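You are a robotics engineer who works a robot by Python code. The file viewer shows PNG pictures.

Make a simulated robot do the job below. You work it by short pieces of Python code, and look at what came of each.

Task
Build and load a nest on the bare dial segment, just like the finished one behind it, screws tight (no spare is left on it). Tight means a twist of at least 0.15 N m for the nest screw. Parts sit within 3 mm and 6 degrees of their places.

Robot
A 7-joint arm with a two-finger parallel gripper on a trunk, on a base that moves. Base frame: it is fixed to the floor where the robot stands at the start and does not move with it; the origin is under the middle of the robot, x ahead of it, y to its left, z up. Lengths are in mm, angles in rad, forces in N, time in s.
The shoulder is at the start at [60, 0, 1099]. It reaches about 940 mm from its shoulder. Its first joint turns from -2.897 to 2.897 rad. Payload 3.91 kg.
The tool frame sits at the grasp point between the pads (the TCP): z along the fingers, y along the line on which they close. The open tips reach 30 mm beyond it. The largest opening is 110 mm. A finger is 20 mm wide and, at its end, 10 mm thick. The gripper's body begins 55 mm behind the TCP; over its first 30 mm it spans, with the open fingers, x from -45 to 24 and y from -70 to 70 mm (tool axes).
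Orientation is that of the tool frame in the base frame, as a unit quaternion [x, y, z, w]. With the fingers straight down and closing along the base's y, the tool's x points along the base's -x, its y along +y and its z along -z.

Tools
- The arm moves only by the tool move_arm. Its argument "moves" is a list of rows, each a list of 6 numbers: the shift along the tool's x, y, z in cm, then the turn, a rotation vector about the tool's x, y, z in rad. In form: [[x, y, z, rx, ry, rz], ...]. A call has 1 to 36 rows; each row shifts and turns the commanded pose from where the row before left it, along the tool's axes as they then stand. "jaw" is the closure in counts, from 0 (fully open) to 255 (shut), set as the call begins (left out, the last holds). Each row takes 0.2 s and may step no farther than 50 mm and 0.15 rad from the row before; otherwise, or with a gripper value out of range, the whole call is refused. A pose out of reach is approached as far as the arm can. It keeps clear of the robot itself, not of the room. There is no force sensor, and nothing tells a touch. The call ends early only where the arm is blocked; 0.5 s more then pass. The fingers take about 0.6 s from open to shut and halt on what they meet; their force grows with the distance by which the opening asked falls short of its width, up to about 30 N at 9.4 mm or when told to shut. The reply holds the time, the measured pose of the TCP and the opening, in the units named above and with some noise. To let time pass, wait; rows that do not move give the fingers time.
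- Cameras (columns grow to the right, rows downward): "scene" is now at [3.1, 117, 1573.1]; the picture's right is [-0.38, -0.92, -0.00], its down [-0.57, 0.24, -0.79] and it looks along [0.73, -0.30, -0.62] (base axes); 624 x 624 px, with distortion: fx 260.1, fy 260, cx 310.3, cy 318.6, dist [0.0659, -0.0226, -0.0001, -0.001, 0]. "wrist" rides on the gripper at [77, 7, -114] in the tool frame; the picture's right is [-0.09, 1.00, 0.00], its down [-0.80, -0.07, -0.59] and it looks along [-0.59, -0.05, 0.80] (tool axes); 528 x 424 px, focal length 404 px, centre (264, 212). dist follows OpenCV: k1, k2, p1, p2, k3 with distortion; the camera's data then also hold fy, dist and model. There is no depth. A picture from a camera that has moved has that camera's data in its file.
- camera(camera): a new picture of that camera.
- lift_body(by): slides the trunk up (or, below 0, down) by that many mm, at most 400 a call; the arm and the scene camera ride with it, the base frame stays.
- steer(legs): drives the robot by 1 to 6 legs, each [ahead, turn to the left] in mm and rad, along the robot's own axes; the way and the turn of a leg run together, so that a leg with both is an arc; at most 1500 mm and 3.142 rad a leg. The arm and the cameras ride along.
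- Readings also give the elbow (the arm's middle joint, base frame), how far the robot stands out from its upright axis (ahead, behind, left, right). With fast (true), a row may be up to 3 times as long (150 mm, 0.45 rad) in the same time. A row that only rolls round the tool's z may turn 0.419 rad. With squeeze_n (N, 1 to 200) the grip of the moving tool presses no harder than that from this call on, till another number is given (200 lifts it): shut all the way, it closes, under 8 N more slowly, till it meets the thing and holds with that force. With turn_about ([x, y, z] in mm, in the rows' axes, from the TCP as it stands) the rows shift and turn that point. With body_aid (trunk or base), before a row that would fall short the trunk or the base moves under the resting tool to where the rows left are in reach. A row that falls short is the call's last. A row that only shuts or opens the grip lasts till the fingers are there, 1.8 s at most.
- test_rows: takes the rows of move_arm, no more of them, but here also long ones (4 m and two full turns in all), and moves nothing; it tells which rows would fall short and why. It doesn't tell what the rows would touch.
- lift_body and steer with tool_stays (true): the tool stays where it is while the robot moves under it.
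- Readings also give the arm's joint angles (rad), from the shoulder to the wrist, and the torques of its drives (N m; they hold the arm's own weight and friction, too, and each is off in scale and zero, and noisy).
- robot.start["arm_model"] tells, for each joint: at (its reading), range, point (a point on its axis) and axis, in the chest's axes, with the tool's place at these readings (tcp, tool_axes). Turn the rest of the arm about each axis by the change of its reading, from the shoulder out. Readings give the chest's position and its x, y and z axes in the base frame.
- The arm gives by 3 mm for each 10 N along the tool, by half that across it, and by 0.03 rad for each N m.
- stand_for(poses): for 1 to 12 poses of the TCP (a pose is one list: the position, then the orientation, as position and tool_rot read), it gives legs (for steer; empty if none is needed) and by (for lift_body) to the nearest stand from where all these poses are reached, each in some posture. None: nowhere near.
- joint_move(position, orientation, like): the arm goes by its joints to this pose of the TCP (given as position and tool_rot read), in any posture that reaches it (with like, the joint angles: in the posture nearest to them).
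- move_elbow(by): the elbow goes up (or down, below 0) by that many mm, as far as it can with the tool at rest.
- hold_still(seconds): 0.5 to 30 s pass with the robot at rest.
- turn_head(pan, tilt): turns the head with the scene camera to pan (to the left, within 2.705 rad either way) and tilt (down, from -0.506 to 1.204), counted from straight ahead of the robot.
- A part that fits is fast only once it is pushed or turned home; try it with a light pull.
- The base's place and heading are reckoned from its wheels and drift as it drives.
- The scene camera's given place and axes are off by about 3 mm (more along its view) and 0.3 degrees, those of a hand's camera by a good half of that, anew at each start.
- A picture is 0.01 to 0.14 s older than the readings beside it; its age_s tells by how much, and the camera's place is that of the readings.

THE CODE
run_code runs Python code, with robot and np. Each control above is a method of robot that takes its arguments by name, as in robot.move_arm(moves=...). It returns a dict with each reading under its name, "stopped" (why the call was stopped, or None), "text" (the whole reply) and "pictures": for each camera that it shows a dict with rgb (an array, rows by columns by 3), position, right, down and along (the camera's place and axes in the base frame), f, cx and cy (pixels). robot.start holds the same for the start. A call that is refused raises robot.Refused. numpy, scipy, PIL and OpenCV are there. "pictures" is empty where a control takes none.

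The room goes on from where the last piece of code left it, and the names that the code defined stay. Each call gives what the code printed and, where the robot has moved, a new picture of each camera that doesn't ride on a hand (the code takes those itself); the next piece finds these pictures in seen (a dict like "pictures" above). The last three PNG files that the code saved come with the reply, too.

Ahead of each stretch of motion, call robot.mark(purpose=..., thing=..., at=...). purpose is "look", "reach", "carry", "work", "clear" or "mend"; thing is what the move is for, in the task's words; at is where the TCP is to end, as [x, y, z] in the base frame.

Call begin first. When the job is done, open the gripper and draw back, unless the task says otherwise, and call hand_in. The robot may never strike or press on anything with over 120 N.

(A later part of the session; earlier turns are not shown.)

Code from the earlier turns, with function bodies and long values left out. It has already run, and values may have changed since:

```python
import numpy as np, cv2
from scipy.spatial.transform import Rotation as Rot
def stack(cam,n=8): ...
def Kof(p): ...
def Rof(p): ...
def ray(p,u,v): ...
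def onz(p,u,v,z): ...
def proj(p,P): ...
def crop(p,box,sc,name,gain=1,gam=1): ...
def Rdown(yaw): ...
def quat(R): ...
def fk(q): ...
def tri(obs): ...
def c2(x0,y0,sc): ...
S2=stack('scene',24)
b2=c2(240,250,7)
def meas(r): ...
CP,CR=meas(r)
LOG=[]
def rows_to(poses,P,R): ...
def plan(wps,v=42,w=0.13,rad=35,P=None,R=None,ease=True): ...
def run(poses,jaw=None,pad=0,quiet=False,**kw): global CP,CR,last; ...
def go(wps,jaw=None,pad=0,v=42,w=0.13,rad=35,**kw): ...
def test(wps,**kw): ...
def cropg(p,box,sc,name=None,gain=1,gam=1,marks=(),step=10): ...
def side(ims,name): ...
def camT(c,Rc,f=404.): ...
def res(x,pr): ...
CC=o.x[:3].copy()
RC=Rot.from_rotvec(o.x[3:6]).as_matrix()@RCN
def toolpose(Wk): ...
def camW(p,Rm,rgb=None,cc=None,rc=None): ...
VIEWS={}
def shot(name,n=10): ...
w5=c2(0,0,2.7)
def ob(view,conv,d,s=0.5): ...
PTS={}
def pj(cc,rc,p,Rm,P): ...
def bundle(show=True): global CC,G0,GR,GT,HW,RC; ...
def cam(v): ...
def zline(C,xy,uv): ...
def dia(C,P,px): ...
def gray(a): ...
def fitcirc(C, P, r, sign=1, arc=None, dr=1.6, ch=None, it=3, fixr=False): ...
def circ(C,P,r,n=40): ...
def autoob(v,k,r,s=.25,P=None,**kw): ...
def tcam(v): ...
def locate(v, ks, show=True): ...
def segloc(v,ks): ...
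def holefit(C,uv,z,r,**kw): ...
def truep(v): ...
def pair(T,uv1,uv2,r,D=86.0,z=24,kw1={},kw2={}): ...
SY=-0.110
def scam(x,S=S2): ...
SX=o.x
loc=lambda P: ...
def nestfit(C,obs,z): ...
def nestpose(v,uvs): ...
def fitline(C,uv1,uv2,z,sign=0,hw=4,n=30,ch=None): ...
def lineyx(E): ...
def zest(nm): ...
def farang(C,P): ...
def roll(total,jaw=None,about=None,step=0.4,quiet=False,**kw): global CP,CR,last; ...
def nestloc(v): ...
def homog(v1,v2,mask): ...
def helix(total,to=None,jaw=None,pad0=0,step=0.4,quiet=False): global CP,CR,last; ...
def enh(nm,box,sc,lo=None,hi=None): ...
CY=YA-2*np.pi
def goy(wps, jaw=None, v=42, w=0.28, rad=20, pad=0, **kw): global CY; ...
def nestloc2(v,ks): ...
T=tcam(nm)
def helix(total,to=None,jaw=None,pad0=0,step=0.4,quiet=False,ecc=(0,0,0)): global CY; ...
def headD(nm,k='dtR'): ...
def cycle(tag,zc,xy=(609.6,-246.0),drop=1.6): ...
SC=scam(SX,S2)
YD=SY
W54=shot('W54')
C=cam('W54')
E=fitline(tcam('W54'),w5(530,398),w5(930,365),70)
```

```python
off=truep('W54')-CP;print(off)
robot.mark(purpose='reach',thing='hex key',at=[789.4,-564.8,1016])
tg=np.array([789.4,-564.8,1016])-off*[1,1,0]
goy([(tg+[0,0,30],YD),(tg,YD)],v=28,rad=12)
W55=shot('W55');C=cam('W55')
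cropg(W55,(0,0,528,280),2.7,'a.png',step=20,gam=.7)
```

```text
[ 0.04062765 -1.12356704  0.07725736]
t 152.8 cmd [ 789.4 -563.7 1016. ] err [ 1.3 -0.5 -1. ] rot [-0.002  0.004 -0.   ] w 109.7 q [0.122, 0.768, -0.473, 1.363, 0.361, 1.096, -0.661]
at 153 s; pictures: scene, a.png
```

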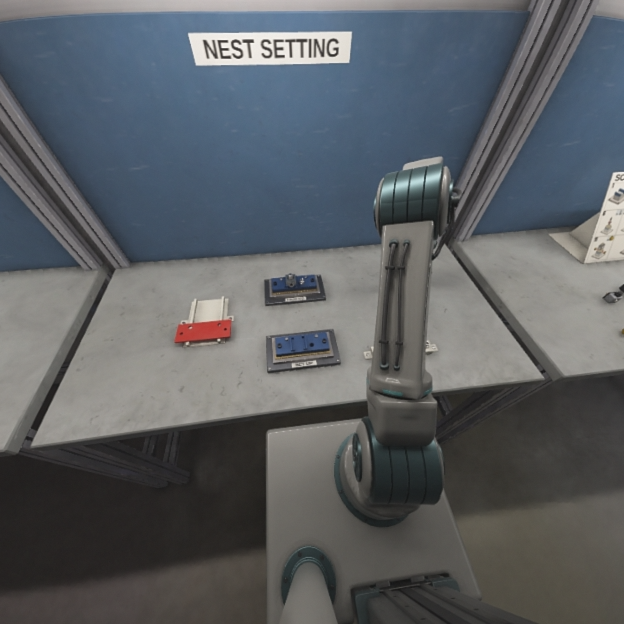

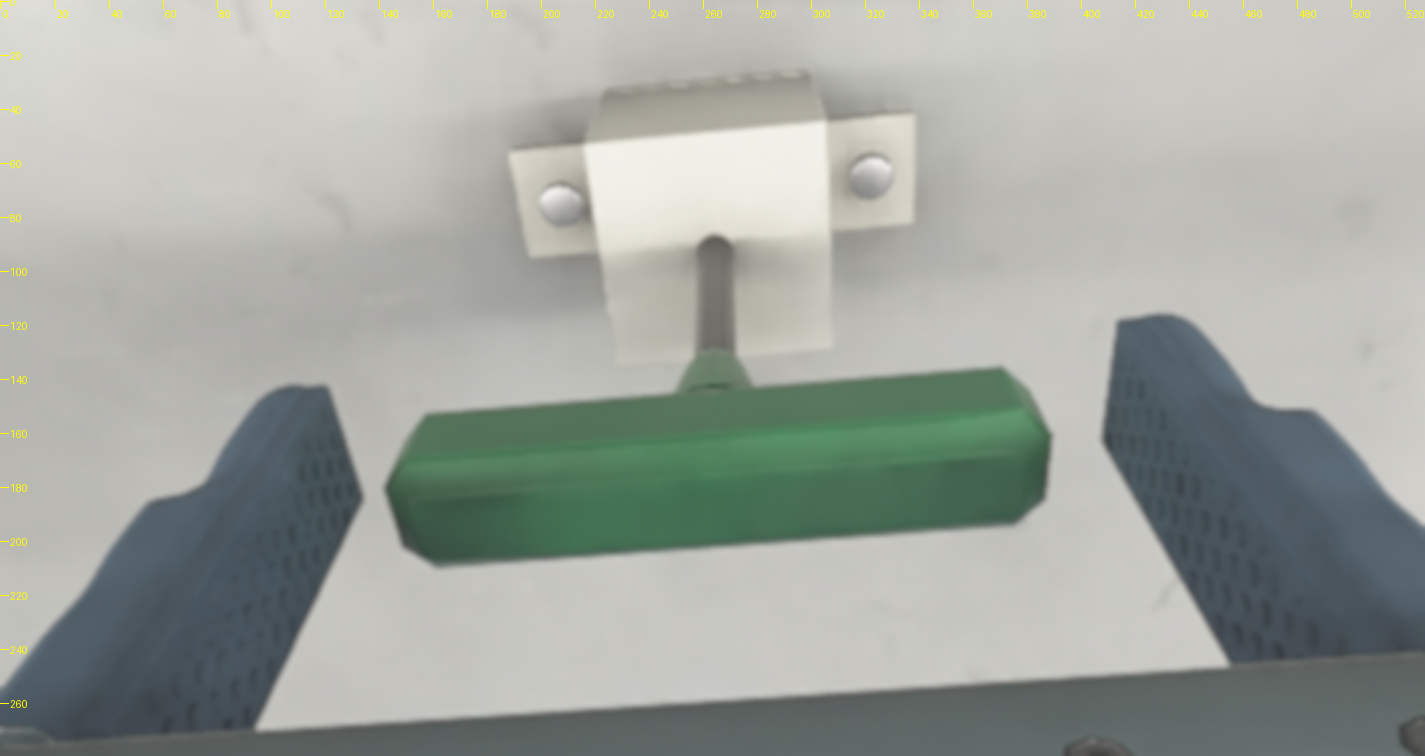

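```python
K54=dict(e1=(478,333),e2=(487,381),e3=(971,291),e4=(969,341),b1=(514,400),b2=(946,365),hc1=(616,95),hc2=(812,77),hole=(720.6,186.5),t1=(549,109),t2=(887,77),t3=(563,199),t4=(887,171))
K55=dict(e1=(385,487),e2=(402,545),e3=(1051,434),e4=(1044,499),b1=(437,567),b2=(1015,523),hc1=(585,143),hc2=(827,122),hole=(715,252.5),t1=(510,152),t2=(915,113),t3=(529,257),t4=(914,222))
ob('W54',w5,{'k_'+k:v for k,v in K54.items()},.5);ob('W55',w5,{'k_'+k:v for k,v in K55.items()},.5)
KP={}
for k in K54:
    KP[k],e=tri([(cam('W54'),*w5(*K54[k])),(cam('W55'),*w5(*K55[k]))]);V=VIEWS['W55'];print(k,KP[k].round(1),(V['Rp'].T@(KP[k]-truep('W55'))).round(1),e)
T=tcam('W55')
for z in(6,8,10):
    q=[onz(T,*w5(*K55[k]),z) for k in('e1','e2','e3','e4')];print(z,np.mean(q,0).round(2),np.linalg.norm(q[0]-q[2]).round(1))
for z in(88,90,92):print(z,onz(T,*w5(*K55['hole']),z).round(2))
```

```text
e1 [ 781.3 -607.4 1005.5] [  3.9 -43.9   9.8] [[-0.02, -0.02], [0.03, 0.02]]
e2 [ 790.7 -608.9 1005. ] [ -5.6 -44.3  10.2] [[0.16, 0.09], [-0.22, -0.1]]
e3 [ 790.1 -522.3 1006.3] [ 4.5 41.7  8.8] [[0.52, -0.31], [-0.72, 0.39]]
e4 [ 798.4 -523.6 1008.1] [-3.9 41.3  6.9] [[0.19, -0.1], [-0.26, 0.12]]
b1 [ 795.2 -605.3 1005.2] [ -9.6 -40.2  10. ] [[-0.09, -0.04], [0.12, 0.05]]
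b2 [ 803.5 -527.2 1005.4] [-9.3 38.3  9.7] [[0.79, -0.37], [-1.07, 0.45]]
hc1 [ 769.6 -587.5  900.1] [ 17.5 -25.2 115.2] [[-0.04, -0.03], [0.04, 0.03]]
hc2 [ 773.5 -540.   906.8] [ 18.9  22.5 108.3] [[0.31, -0.14], [-0.39, 0.17]]
hole [ 794.8 -566.3  905.3] [ -5.2  -1.2 109.9] [[0.28, 0.02], [-0.34, -0.03]]
t1 [ 777.7 -612.1  859.9] [  6.7 -48.6 155.4] [[-0.06, -0.06], [0.07, 0.07]]
t2 [ 786.8 -518.2  864.6] [  8.1  45.7 150.5] [[0.43, -0.41], [-0.52, 0.48]]
t3 [ 801.6 -614.3  863.8] [-17.3 -48.2 151.4] [[0.08, 0.05], [-0.09, -0.06]]
t4 [ 812.5 -520.6  862.3] [-17.8  46.2 152.7] [[0.53, -0.34], [-0.63, 0.39]]
6 [ 1.59 -0.68  6.  ] 83.4
8 [ 0.34 -0.78  8.  ] 84.8
10 [-0.92 -0.88 10.  ] 86.3
88 [ 2.78 -0.41 88.  ]
90 [ 2.05 -0.47 90.  ]
92 [ 1.32 -0.53 92.  ]
at 153 s; pictures: none, as the robot has not moved
```

```python
run([(CP+CR@[0.8,-0.7,0],CR)],jaw=255,pad=2)
W56=shot('W56');KEYCP=CP.copy();KEYTRUE=truep('W56')
robot.mark(purpose='carry',thing='hex key',at=[790,-565,1075])
go([(CP+[0,0,52],CR)],v=20)
W57=shot('W57',16)
side([cropg(W56,(225,40,305,160),8,gam=.7),cropg(W57,(225,40,305,160),8,gam=.7)],'a.png')
cropg(W57,(0,0,528,280),2.7,'b.png',step=20,gam=.7)
```

```text
t 153.5 cmd [ 788.5 -564.3 1016. ] err [ 0.5 -0.9  0.4] rot [ 0.     0.004 -0.   ] w 83.5 q [0.124, 0.766, -0.473, 1.367, 0.361, 1.098, -0.663]  
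t 154.8 cmd [ 788.5 -564.3 1068. ] err [-0.2 -0.7  1.5] rot [ 0.     0.004 -0.   ] w 83.5 q [0.124, 0.712, -0.483, 1.302, 0.33, 1.21, -0.639]
at 155 s; pictures: scene, a.png, b.png
```

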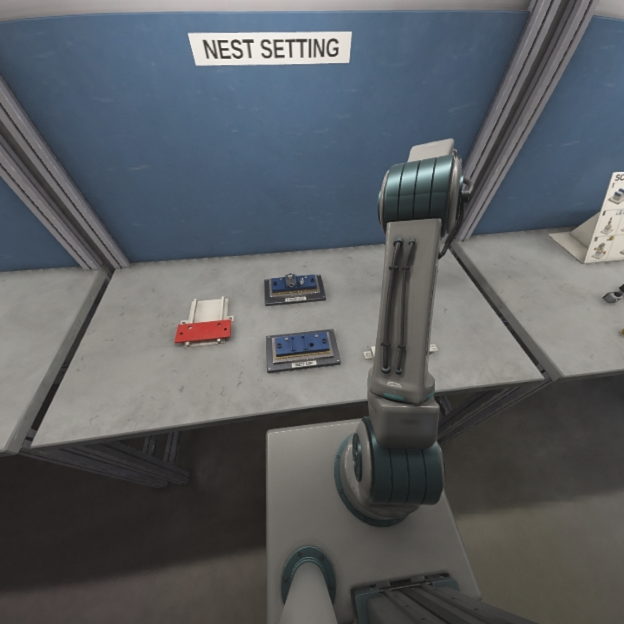

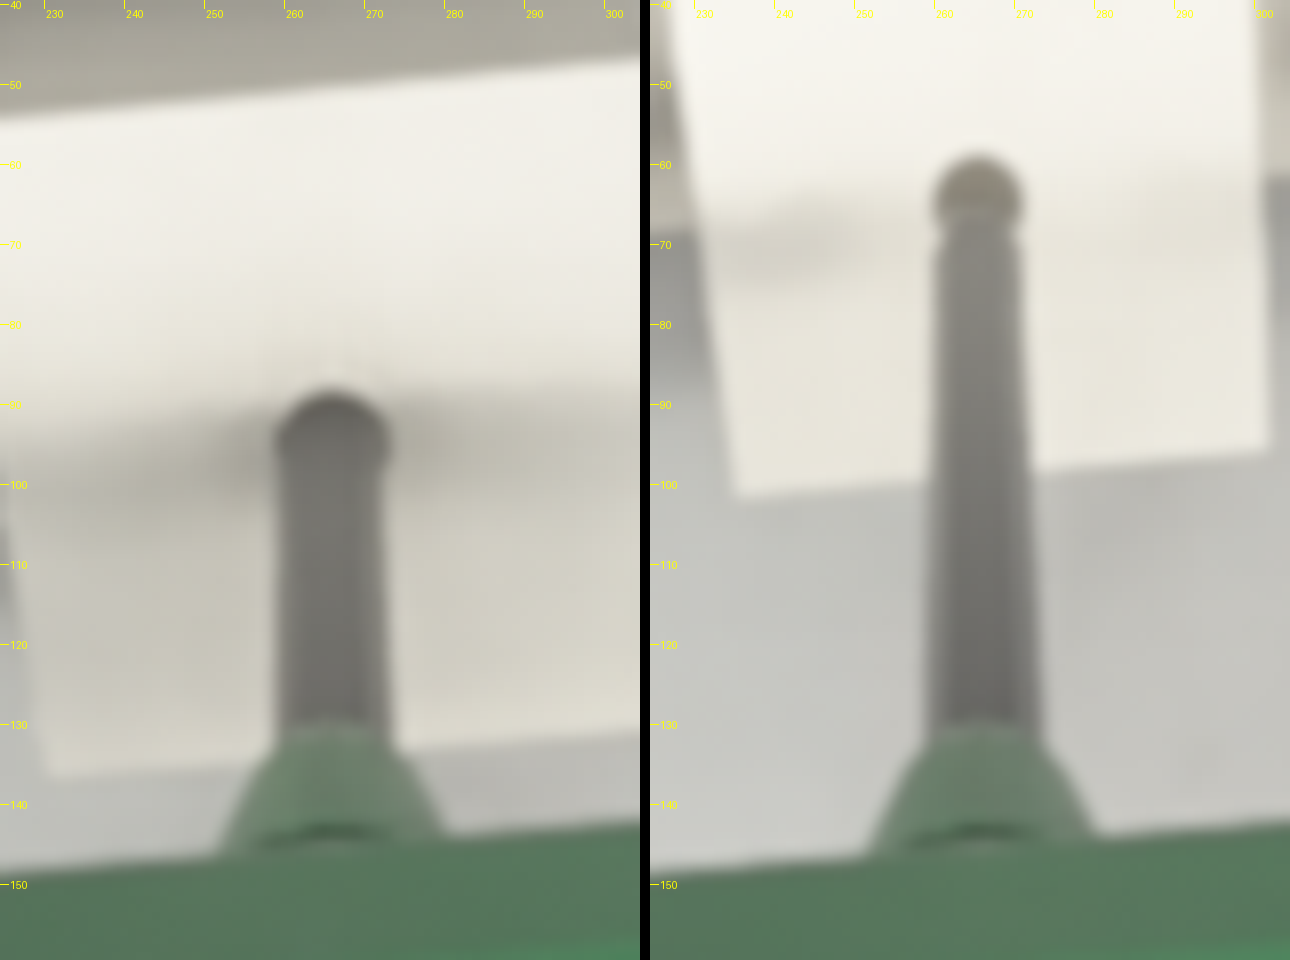

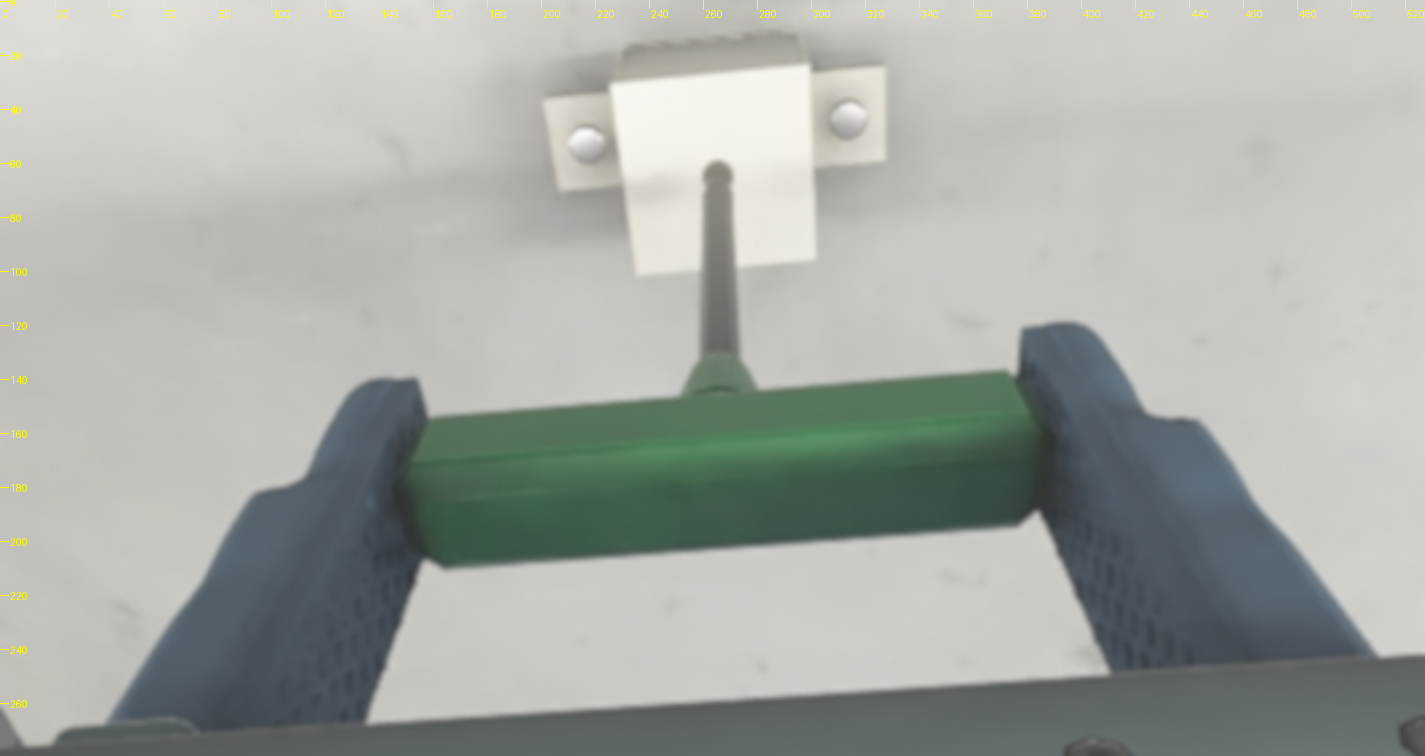

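```python
T6=tcam('W56');T7=tcam('W57')
# holder's height from its apparent size in the two views (pure lift between them)
c56=stack.__name__
def corners(nm,qs,z):return [onz(tcam(nm),*w5(*q),z) for q in qs]
q55=[(585,143),(827,122),(616,365),(834,348)];q57=[(610,84),(811,63),(636,276),(817,260)];q54=[(616,95),(812,77)]
for z in(86,90,94):
    a_=corners('W55',q55,z);b_=corners('W57',q57,z+52.6);print(z,[np.linalg.norm(a_[i]-a_[j]).round(2) for i,j in((0,1),(2,3),(0,2),(1,3))],[np.linalg.norm(b_[i]-b_[j]).round(2) for i,j in((0,1),(2,3),(0,2),(1,3))])
h6=fitcirc(T6,onz(T6,266.2,94.8,90.5),3.9,arc=(0,1.5),dr=1);h7=fitcirc(T7,onz(T7,265.5,64.7,143),3.9,arc=(0,1.7),dr=1);print(h6,h7)
g=gray(W57['rgb'])
for v_ in(72,76,85,95,110,125):
    s=g[v_,252:280];bg=(s[:3].mean()+s[-3:].mean())/2;wv=np.clip((bg-s)/(bg-s[12:16].mean()),0,1);uc=252+(wv*np.arange(28)).sum()/wv.sum()
    r_=ray(T7,uc,v_);t=(1.0-CC[0])/r_[0];P=CC+r_*t;print(v_,uc.round(2),wv.sum().round(2),P.round(2),(wv.sum()*((P-CC)@RC[2])/404.4).round(2))
print(g[58:76,264:268].mean(1).round())
for z in(126,128,130,132):print(z,onz(T7,265.4,66,z).round(2))
cropg(W57,(250,52,282,84),28,'a.png',gam=1)
```

```text
86 [np.float64(42.17), np.float64(42.98), np.float64(42.36), np.float64(42.3)] [np.float64(43.06), np.float64(42.95), np.float64(42.77), np.float64(43.03)]
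90 [np.float64(43.03), np.float64(43.85), np.float64(43.21), np.float64(43.16)] [np.float64(43.75), np.float64(43.63), np.float64(43.46), np.float64(43.72)]
94 [np.float64(43.88), np.float64(44.71), np.float64(44.07), np.float64(44.01)] [np.float64(44.44), np.float64(44.32), np.float64(44.14), np.float64(44.41)]
(array([ 0.43010708,  0.32182932, 90.5       ]), np.float64(3.7617249413450375), np.float64(0.02116413383161734)) (array([  0.39228642,   0.28475841, 143.        ]), np.float64(3.4142117722415066), np.float64(0.029573436403364652))
72 265.18 10.74 [1.0000e+00 5.0000e-02 1.2713e+02] 6.29
76 265.36 10.87 [  1.     0.12 119.88] 6.21
85 265.5 11.16 [  1.     0.12 104.84] 6.04
95 265.72 11.86 [ 1.    0.16 89.87] 6.06
110 266.14 12.62 [ 1.    0.25 70.27] 5.96
125 266.29 13.84 [ 1.    0.21 53.46] 6.07
[220. 180. 132. 110. 105. 102.  99. 102. 106. 104. 101. 102. 102. 102.
 102. 102. 102. 101.]
126 [  4.76   0.49 126.  ]
128 [  4.17   0.45 128.  ]
130 [  3.57   0.41 130.  ]
132 [  2.98   0.37 132.  ]
at 155 s; pictures: a.png
```

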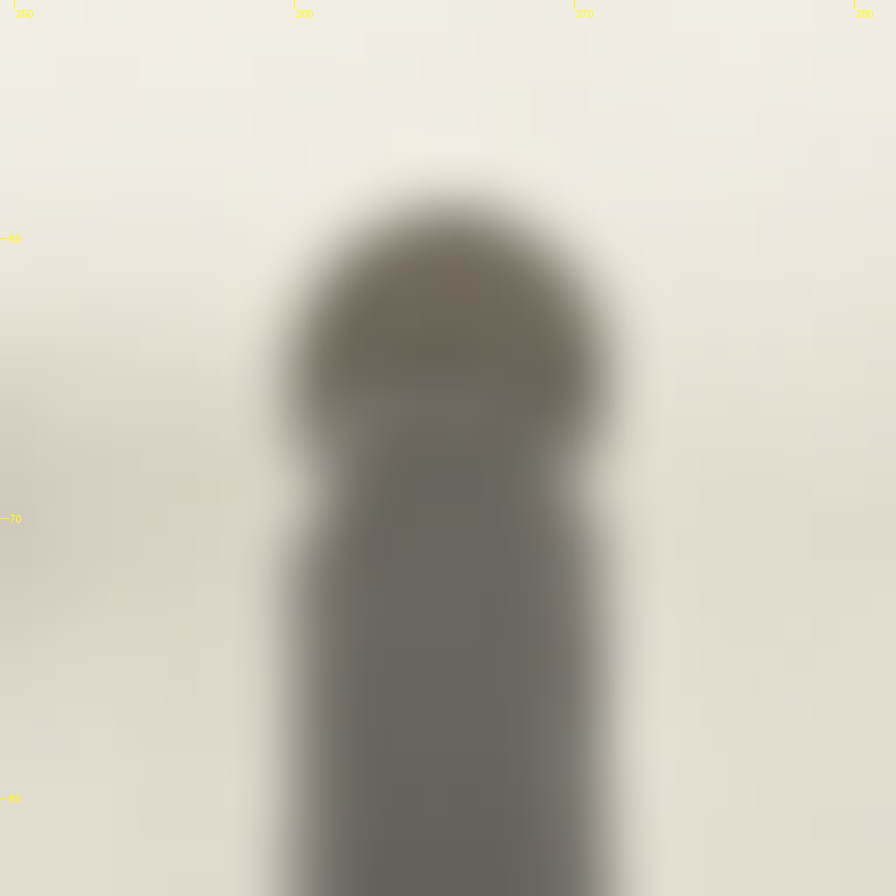

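```python
YK=YD+2.55
robot.mark(purpose='carry',thing='hex key',at=[609,-247,1069])
off=np.array([-0.3,-1.0,-0.3]);tg=np.array([609,-247.07,1069.5])
goy([((770,-530,1088),YD+.2),(tg-off+[0,0,16],YK),(tg-off,YK)],v=34,w=.2,rad=14)
W58=shot('W58',16);C=cam('W58');T=tcam('W58')
cropg(W58,(60,0,460,220),3.5,'a.png',step=20,gam=.7,marks=[circ(C,PTS[k],3.6) for k in('dtL','dtR')]+[circ(C,[*PTS['sR'][:2],933.6],6.35),circ(C,PTS['nh'],6.55),circ(C,[*PTS['sL'][:2],933.3],6.35)])
cropg(W58,(245,45,287,95),20,'b.png',gam=.5,marks=[circ(C,[*PTS['sR'][:2],933.6],6.35),circ(T,[0.4,0.1,131],2.7)])
```

```text
t 158.2 cmd [ 609.3 -246.1 1069.8] err [ 1.2 -1.1 -1.2] rot [-0.004 -0.001  0.001] w 83.5 q [-0.11, 0.035, 0.051, 2.262, -0.009, 0.845, -2.402]
at 158 s; pictures: scene, a.png, b.png
```

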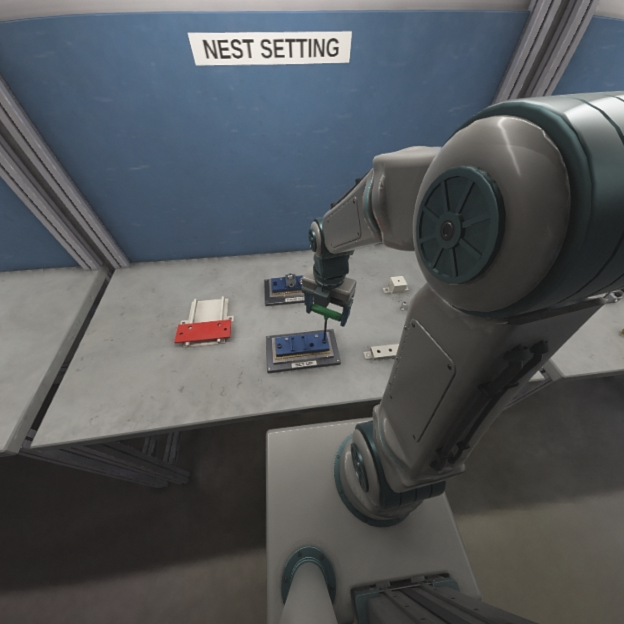

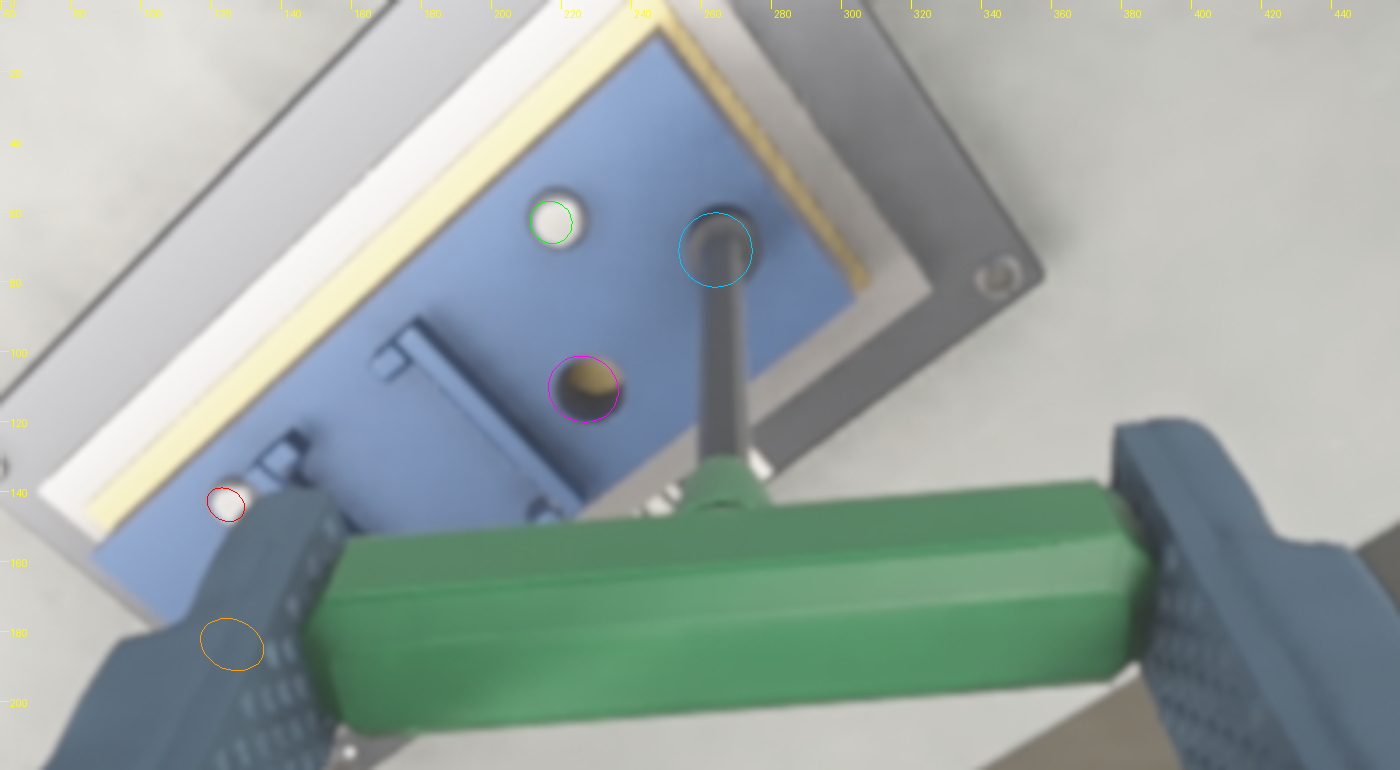

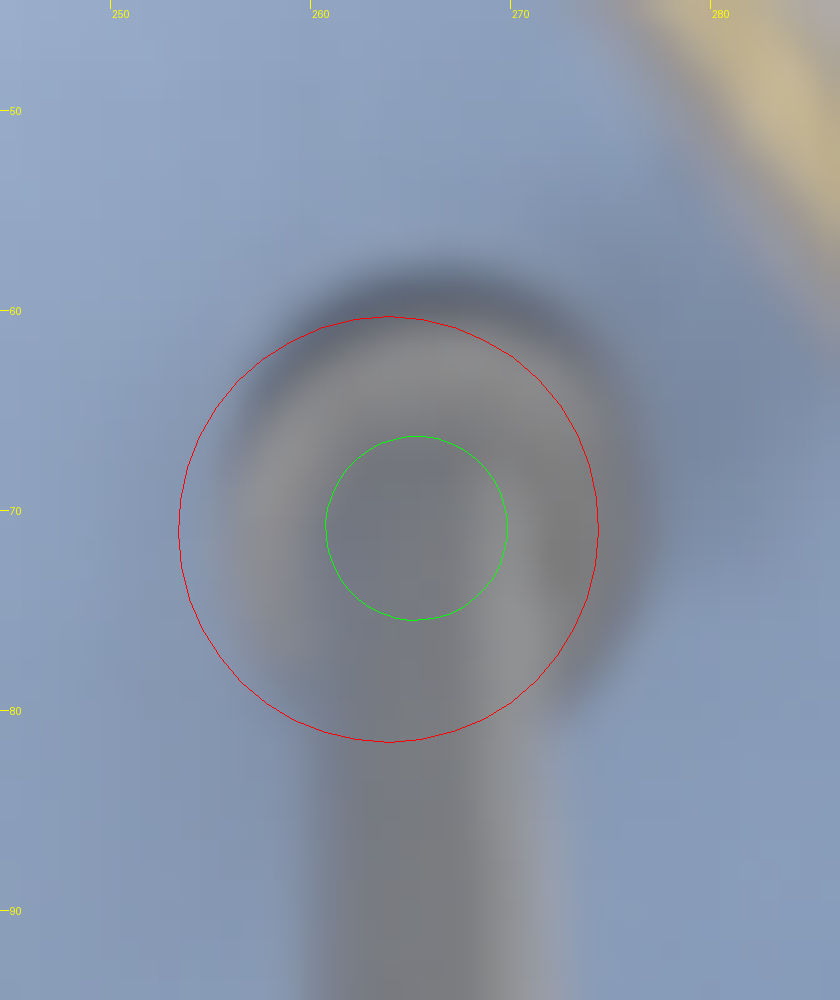

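```python
nestloc2('W58',['nh','dtR','dtL']);V=VIEWS['W58']
hs=V['R'].T@(np.array([*PTS['sR'][:2],933.6])-V['p']);print('axis at head',hs)
def headfit(nm,hs):
    T=tcam(nm)
    a1=fitcirc(T,hs,6.35,arc=(np.pi*.5,.6),dr=1.3,ch=(-1,0,1),fixr=True)
    # whole rim, colour edge on the far side and brightness edge on the near side
    b1=fitcirc(T,hs+[0,0,7],6.35,arc=(0,1.2),dr=1.3,fixr=True)
    c1=fitcirc(T,hs,6.2,sign=-1,arc=(0,1.0),dr=.9,fixr=True)
    d1=fitcirc(T,hs,6.35,arc=(np.pi,2.0),dr=1.3,ch=(-1,0,1),fixr=True)
    return b1,c1,d1
for x in headfit('W58',hs):print(x)
def shaft(nm,rows=(85,95,110,125)):
    g=VIEWS[nm]['rgb']@np.array([-1,0,1.]);return [ (v_,g[v_,254:279].round().astype(int).tolist()) for v_ in rows]
d=np.abs(W58['rgb']-W57['rgb']);side([cropg(VIEWS[n],(245,115,290,160),12,gam=.6) for n in('W57','W58')],'a.png')
```

```text
W58 nh [ 605.72 -210.25  925.98] dia 12.77 e 0.05 [228.  111.1]
W58 dtR [ 630.96 -230.34  929.71] dia 7.76 e 0.06 [218.7  63.2]
W58 dtL [ 640.35 -144.81  929.69] dia 7.6 e 0.14 [126.  144.1]
W58 true [ 610.23 -247.24 1068.47] true-cmd [ 0.93 -1.17 -1.33] [-0.0026  0.0019  0.0007] res [-0.4 -0.1  0.3  0.5 -0.4 -0.4]
axis at head [ -1.07888844   0.23904288 134.8761701 ]
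(array([ -1.35107064,   0.56356064, 141.8761701 ]), 6.35, np.float64(0.041269812157534336))
(array([ -1.20690809,   0.80442475, 134.8761701 ]), 6.2, np.float64(0.030333045811655523))
(array([ -1.42174743,   0.46465358, 134.8761701 ]), 6.35, np.float64(0.06269471974584614))
at 158 s; pictures: a.png
```

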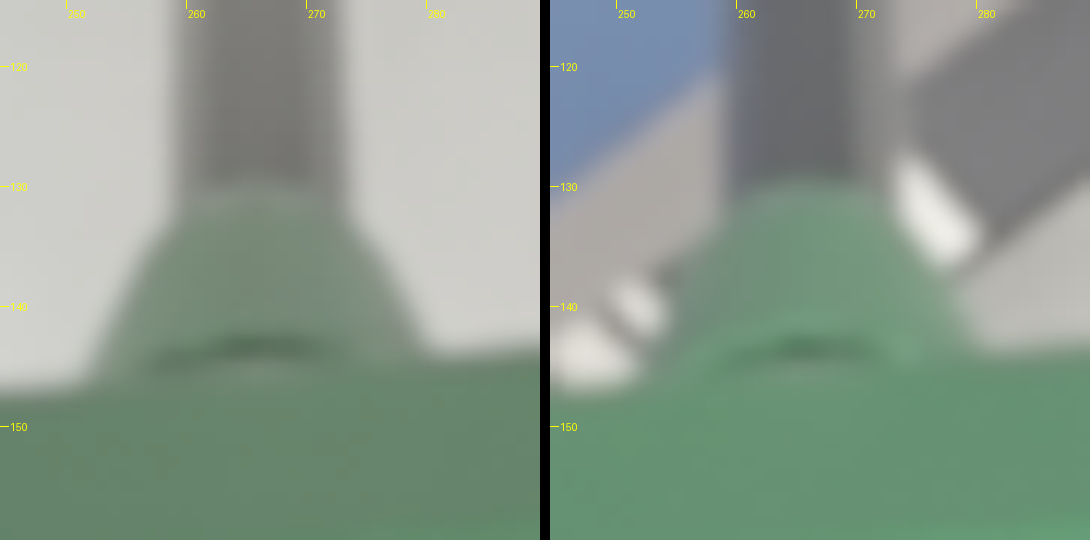

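```python
robot.mark(purpose='work',thing='second screw, with the hex key',at=[609,-247,1061])
P0=CP+CR@[-1.7,0.45,0]
run([(P0+[0,0,-z],CR) for z in(0.5,2.5,4.5,6.5)])
W59=shot('W59',12);nestloc2('W59',['nh','dtR','dtL']);V=VIEWS['W59'];print(last['joint torques'],LOG[-2][2]['joint torques'])
hs=V['R'].T@(np.array([*PTS['sR'][:2],933.6])-V['p']);print('axis at head',hs)
for x in headfit('W59',hs):print(x)
cropg(W59,(245,45,287,95),16,'b.png',gam=.5,marks=[circ(T,[0.4,0.1,131],2.7)])
```

```text
t 159.3 cmd [ 607.7 -245.3 1063.3] err [ 2.2 -0.5  1.8] rot [-0.005 -0.002  0.001] w 83.5 q [-0.113, 0.037, 0.054, 2.276, -0.012, 0.826, -2.393]  
W59 nh [ 606.06 -209.25  925.98] dia 12.81 e 0.05 [226.6 111. ]
W59 dtR [ 631.27 -229.4   929.71] dia 7.73 e 0.06 [217.   62.2]
W59 dtL [ 640.83 -143.57  929.69] dia 7.66 e 0.09 [123.1 144.5]
W59 true [ 607.8  -246.25 1064.78] true-cmd [ 0.09 -0.94  1.48] [-0.004  -0.004  -0.0009] res [-0.3 -0.2  0.2  0.4  0.  -0.5]
[0.04, -6.88, 0.99, -4.67, 0.13, 0.16, 0.04] [-0.24, -9.25, 1.15, -5.92, 0.05, -0.02, 0.02]
axis at head [  0.7075907   -0.21175705 131.18136865]
(array([  0.40284762,   0.19021172, 138.18136865]), 6.35, np.float64(0.04650168867088533))
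(array([  0.54471827,   0.35091957, 131.18136865]), 6.2, np.float64(0.04515275506269181))
(array([4.83576275e-01, 9.47481114e-02, 1.31181369e+02]), 6.35, np.float64(0.07686203090364899))
at 159 s; pictures: scene, b.png
```

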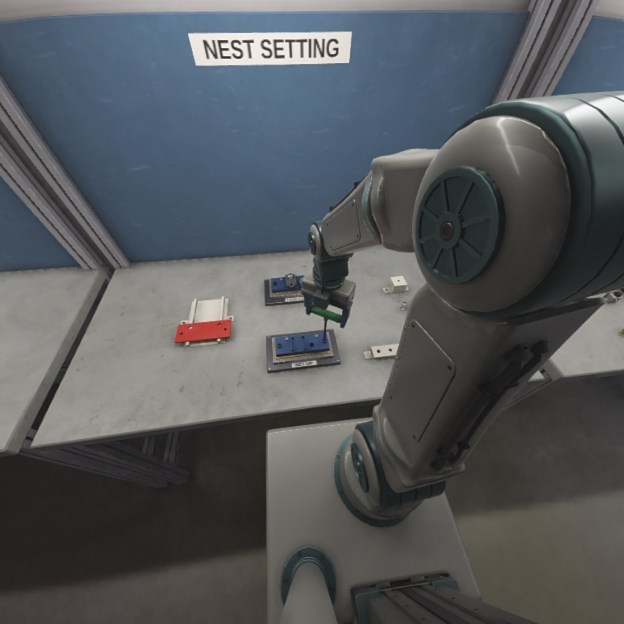

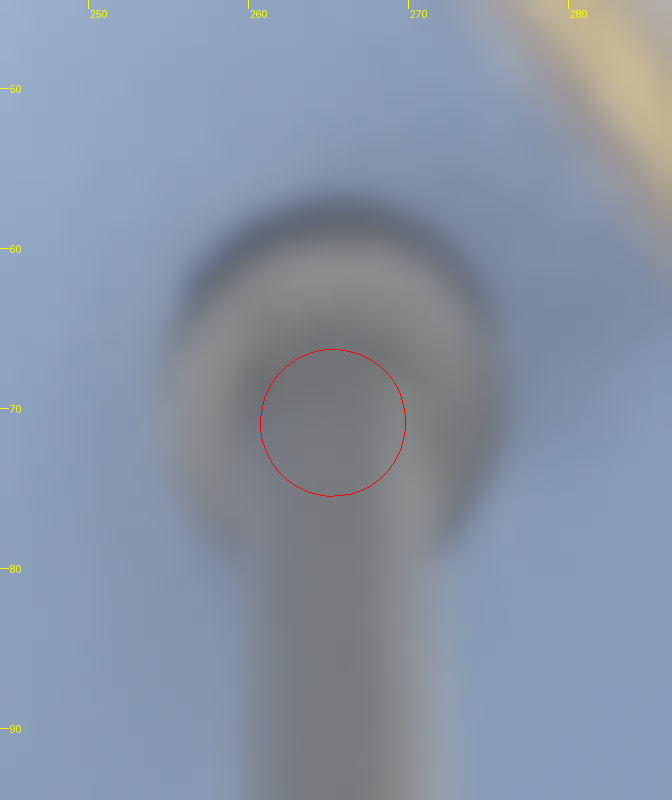

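```python
def fkz(l):
    f,Rf=fk(l['joint angles']);return f[2]+1098+1.0
def twist(a,dz=0,dxy=(0,0),n=None):
    global CY
    n=n or max(1,int(np.ceil(abs(a)/.14)))
    ecc=np.array([0.4,0.1,0]);A=CP+CR@ecc
    Rs=[CR@Rot.from_rotvec([0,0,a*(i+1)/n]).as_matrix() for i in range(n)]
    run([(A+np.array([dxy[0],dxy[1],dz])*(i+1)/n-Rm@ecc,Rm) for i,Rm in enumerate(Rs)],quiet=True);CY-=a
    p,Rm=meas(last);er=Rot.from_matrix(CR.T@Rm).as_rotvec()
    print('t',last['time'],'yaw',round(CY,2),'z',round(p[2],1),round(fkz(last),1),'cmd',round(CP[2],1),'xy err',(p-CP)[:2].round(1),'rot err',er.round(3),'J7',last['joint angles'][6],'tq',last['joint torques'],'w',last['width'])
    return (p[2]+fkz(last))/2,last['joint torques'][6]
print(fkz(last))
for i in range(4):
    z,tq=twist(0.28,dz=-0.25 if i==0 else 0)
    if z<1063.4 or abs(tq)>.2:break
W60=shot('W60',8);cropg(W60,(60,0,460,220),3.5,'a.png',step=20,gam=.7)
```

```text
1063.7109984655156
t 160.1 yaw 2.16 z 1065.3 1064.3 cmd 1063.0 xy err [ 2.2 -0.3] rot err [-0.002  0.005 -0.002] J7 -2.115 tq [-0.2, -7.78, 0.65, -3.81, 0.09, 0.27, -0.03] w 83.5
t 160.8 yaw 1.88 z 1065.3 1063.8 cmd 1063.0 xy err [ 2.5 -0.5] rot err [-0.001  0.006 -0.002] J7 -1.838 tq [-0.14, -7.37, 0.67, -4.56, -0.01, 0.15, 0.1] w 83.5
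t 161.7 yaw 1.6 z 1062.3 1062.0 cmd 1063.0 xy err [1.6 0.1] rot err [ 0.001  0.007 -0.005] J7 -1.555 tq [0.01, -9.0, 0.7, -6.45, 0.06, 0.09, -0.04] w 83.5
at 162 s; pictures: scene, a.png
```

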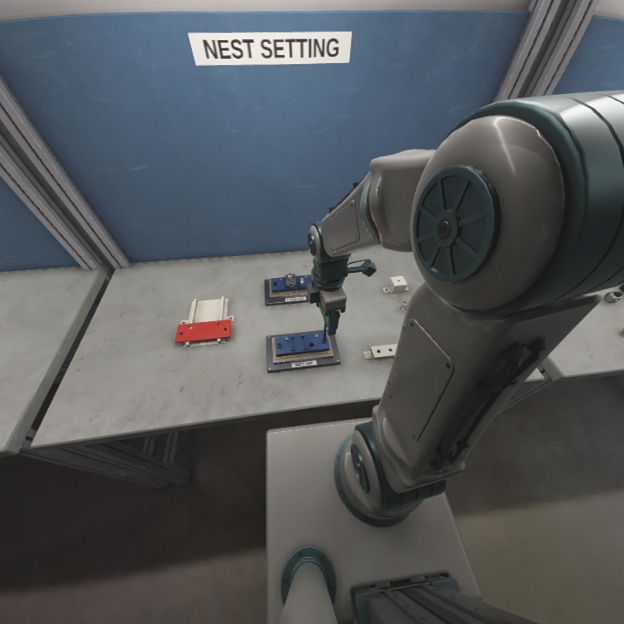

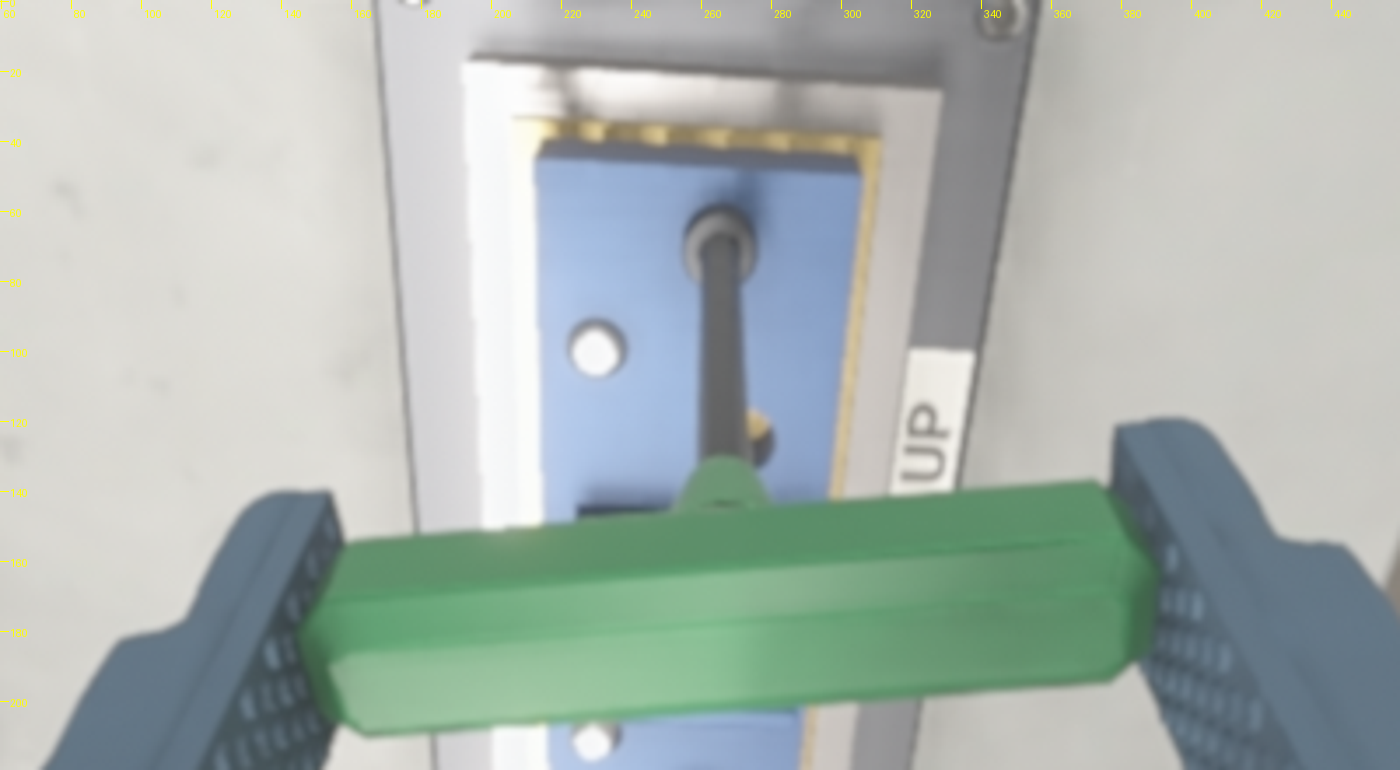

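```python
z,tq=twist(0.28,dz=-3.0,dxy=(0.6,-0.3))
for i in range(9):
    if abs(tq)>.2:break
    z,tq=twist(0.28,dz=-0.05)
W61=shot('W61',8);cropg(W61,(60,0,460,220),3.5,'a.png',step=20,gam=.7)
```

```text
t 162.7 yaw 1.32 z 1060.7 1060.4 cmd 1060.0 xy err [ 0.9 -1.7] rot err [ 0.003  0.002 -0.003] J7 -1.281 tq [0.25, -7.89, 0.51, -5.37, 0.14, 0.05, 0.12] w 83.5
t 163.4 yaw 1.04 z 1060.7 1060.9 cmd 1060.0 xy err [ 1.2 -1.6] rot err [ 0.002  0.004 -0.012] J7 -1.009 tq [0.04, -7.92, 0.26, -5.49, 0.31, 0.12, 0.21] w 83.5
at 163 s; pictures: scene, a.png
```

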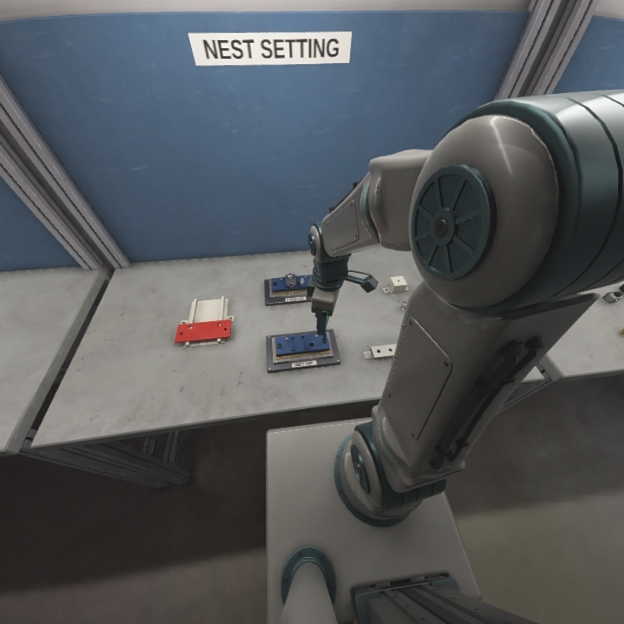

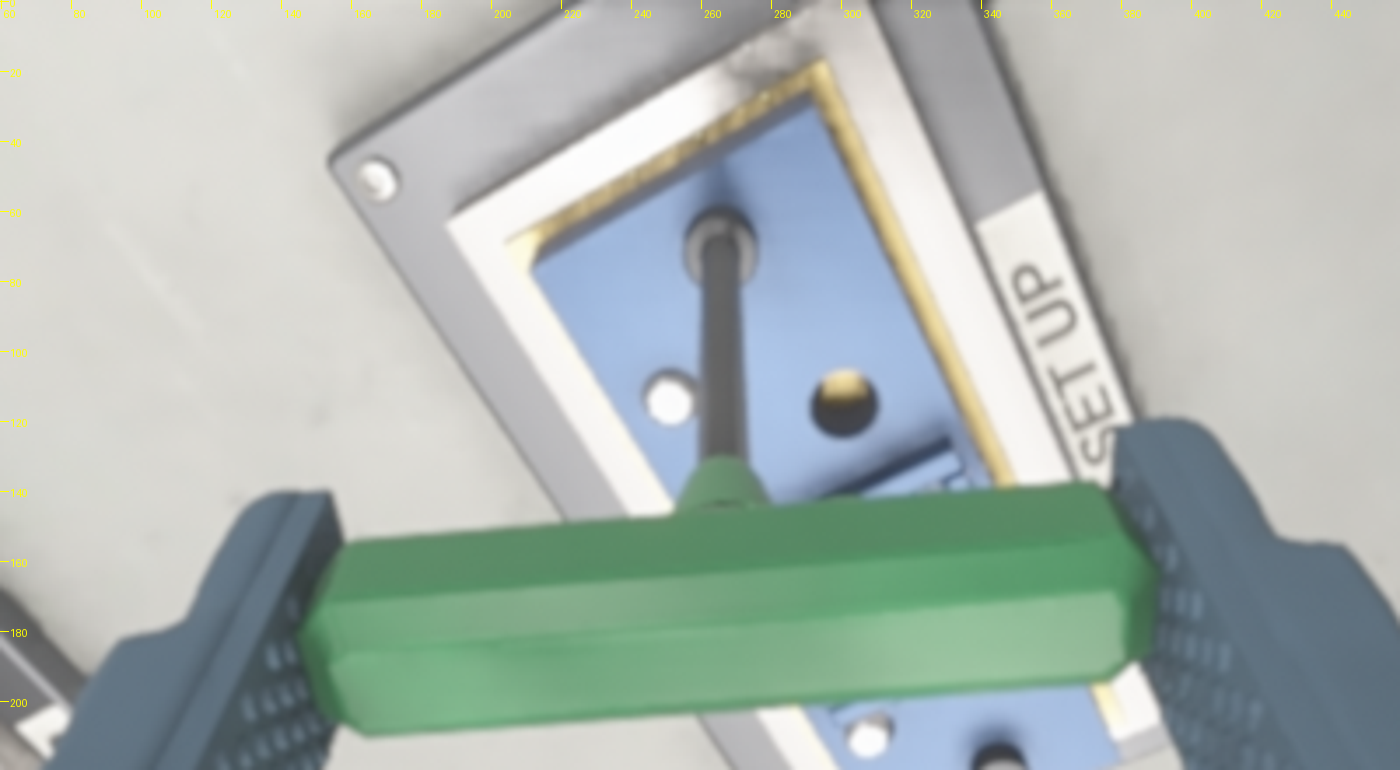

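```python
for i in range(4):
    z,tq=twist(0.14)
    if abs(tq)>.38:break
```

```text
t 164.1 yaw 0.9 z 1061.0 1060.2 cmd 1060.0 xy err [ 0.8 -0.4] rot err [ 0.     0.004 -0.005] J7 -0.867 tq [0.42, -8.06, 0.11, -5.37, 0.29, 0.1, 0.27] w 83.5
t 164.8 yaw 0.76 z 1061.0 1060.8 cmd 1060.0 xy err [ 0.9 -0.5] rot err [ 0.     0.004 -0.007] J7 -0.731 tq [0.49, -7.97, -0.15, -5.6, 0.28, 0.01, 0.28] w 83.5
t 165.3 yaw 0.62 z 1061.0 1060.8 cmd 1060.0 xy err [ 1.  -0.5] rot err [ 0.001  0.003 -0.01 ] J7 -0.593 tq [0.24, -8.2, 0.29, -5.38, 0.36, 0.07, 0.22] w 83.5
t 165.8 yaw 0.48 z 1061.0 1060.1 cmd 1060.0 xy err [ 1.  -0.3] rot err [ 0.001  0.002 -0.009] J7 -0.454 tq [0.13, -7.93, 0.36, -5.35, 0.45, 0.04, 0.4] w 83.5
at 166 s; pictures: scene
```

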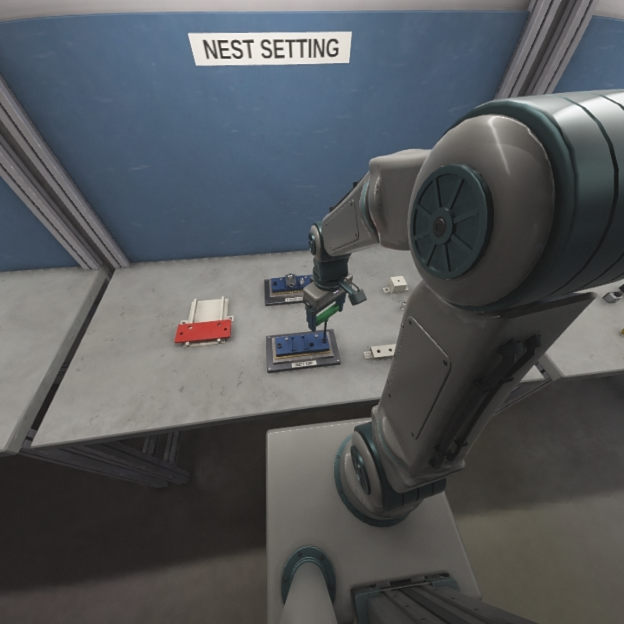

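```python
z,tq=twist(0.14)
W62=shot('W62',12);nestloc2('W62',['nh','dtR']);V=VIEWS['W62']
hs=V['R'].T@(np.array([*PTS['sR'][:2],933.0])-V['p']);print('axis at head',hs)
for x in headfit('W62',hs):print(x)
YK2=YD+2.75
robot.mark(purpose='carry',thing='hex key',at=[623,-120,1069])
off=np.array([0.3,-1.0,-1.0]);tg=np.array([623.0,-120.0,1069.0])
run([(CP+[0,0,3],CR@Rot.from_rotvec([0,0,-.012]).as_matrix()),(CP+[0,0,10],CR@Rot.from_rotvec([0,0,-.012]).as_matrix())],quiet=True);CY+=.012
goy([((CP[0]+2,CP[1]+15,1082),CY+.3),(tg-off+[0,0,10],YK2),(tg-off,YK2)],v=30,w=.22,rad=12)
W63=shot('W63',16);C=cam('W63');T=tcam('W63')
cropg(W63,(160,0,528,220),3.8,'a.png',step=20,gam=.7,marks=[circ(C,PTS[k],3.6) for k in('dtL','dtR')]+[circ(C,[*PTS['sR'][:2],933.],6.35),circ(C,PTS['nh'],6.55),circ(C,[*PTS['sL'][:2],933.3],6.35)])
cropg(W63,(245,45,287,95),16,'b.png',gam=.5,marks=[circ(C,[*PTS['sL'][:2],933.3],6.35),circ(T,[0.4,0.1,131],2.7)])
```

```text
t 166.4 yaw 0.34 z 1061.0 1060.4 cmd 1060.0 xy err [ 1.1 -0.4] rot err [ 0.001  0.006 -0.012] J7 -0.316 tq [0.3, -8.2, 0.36, -5.29, 0.49, 0.1, 0.41] w 83.5
W62 nh [ 607.42 -208.81  925.98] dia 12.88 e 0.08 [325.   81.9]
W62 dtR [ 632.52 -228.74  929.71] dia 7.81 e 0.06 [282.3 113.8]
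W62 true [ 609.24 -246.48 1060.79] true-cmd [ 0.27 -0.57  0.79] [-0.0031  0.0008  0.0127] res [ 0.2 -0.  -0.6 -0.4]
axis at head [  0.20248441  -0.13602539 127.78727573]
(array([4.03973853e-01, 1.04025450e-01, 1.34787276e+02]), 6.35, np.float64(0.039914617801217744))
(array([3.03792483e-01, 6.58965101e-02, 1.27787276e+02]), 6.2, np.float64(0.028049123388847352))
(array([  0.55295895,   0.19219128, 127.78727573]), 6.35, np.float64(0.07727113093153465))
t 170.2 cmd [ 622.7 -119.  1070. ] err [ 1.1 -0.5 -1. ] rot [-0.002 -0.001  0.002] w 83.5 q [-0.272, 0.129, 0.248, 2.147, -0.045, 0.871, -2.222]
at 170 s; pictures: scene, a.png, b.png
```

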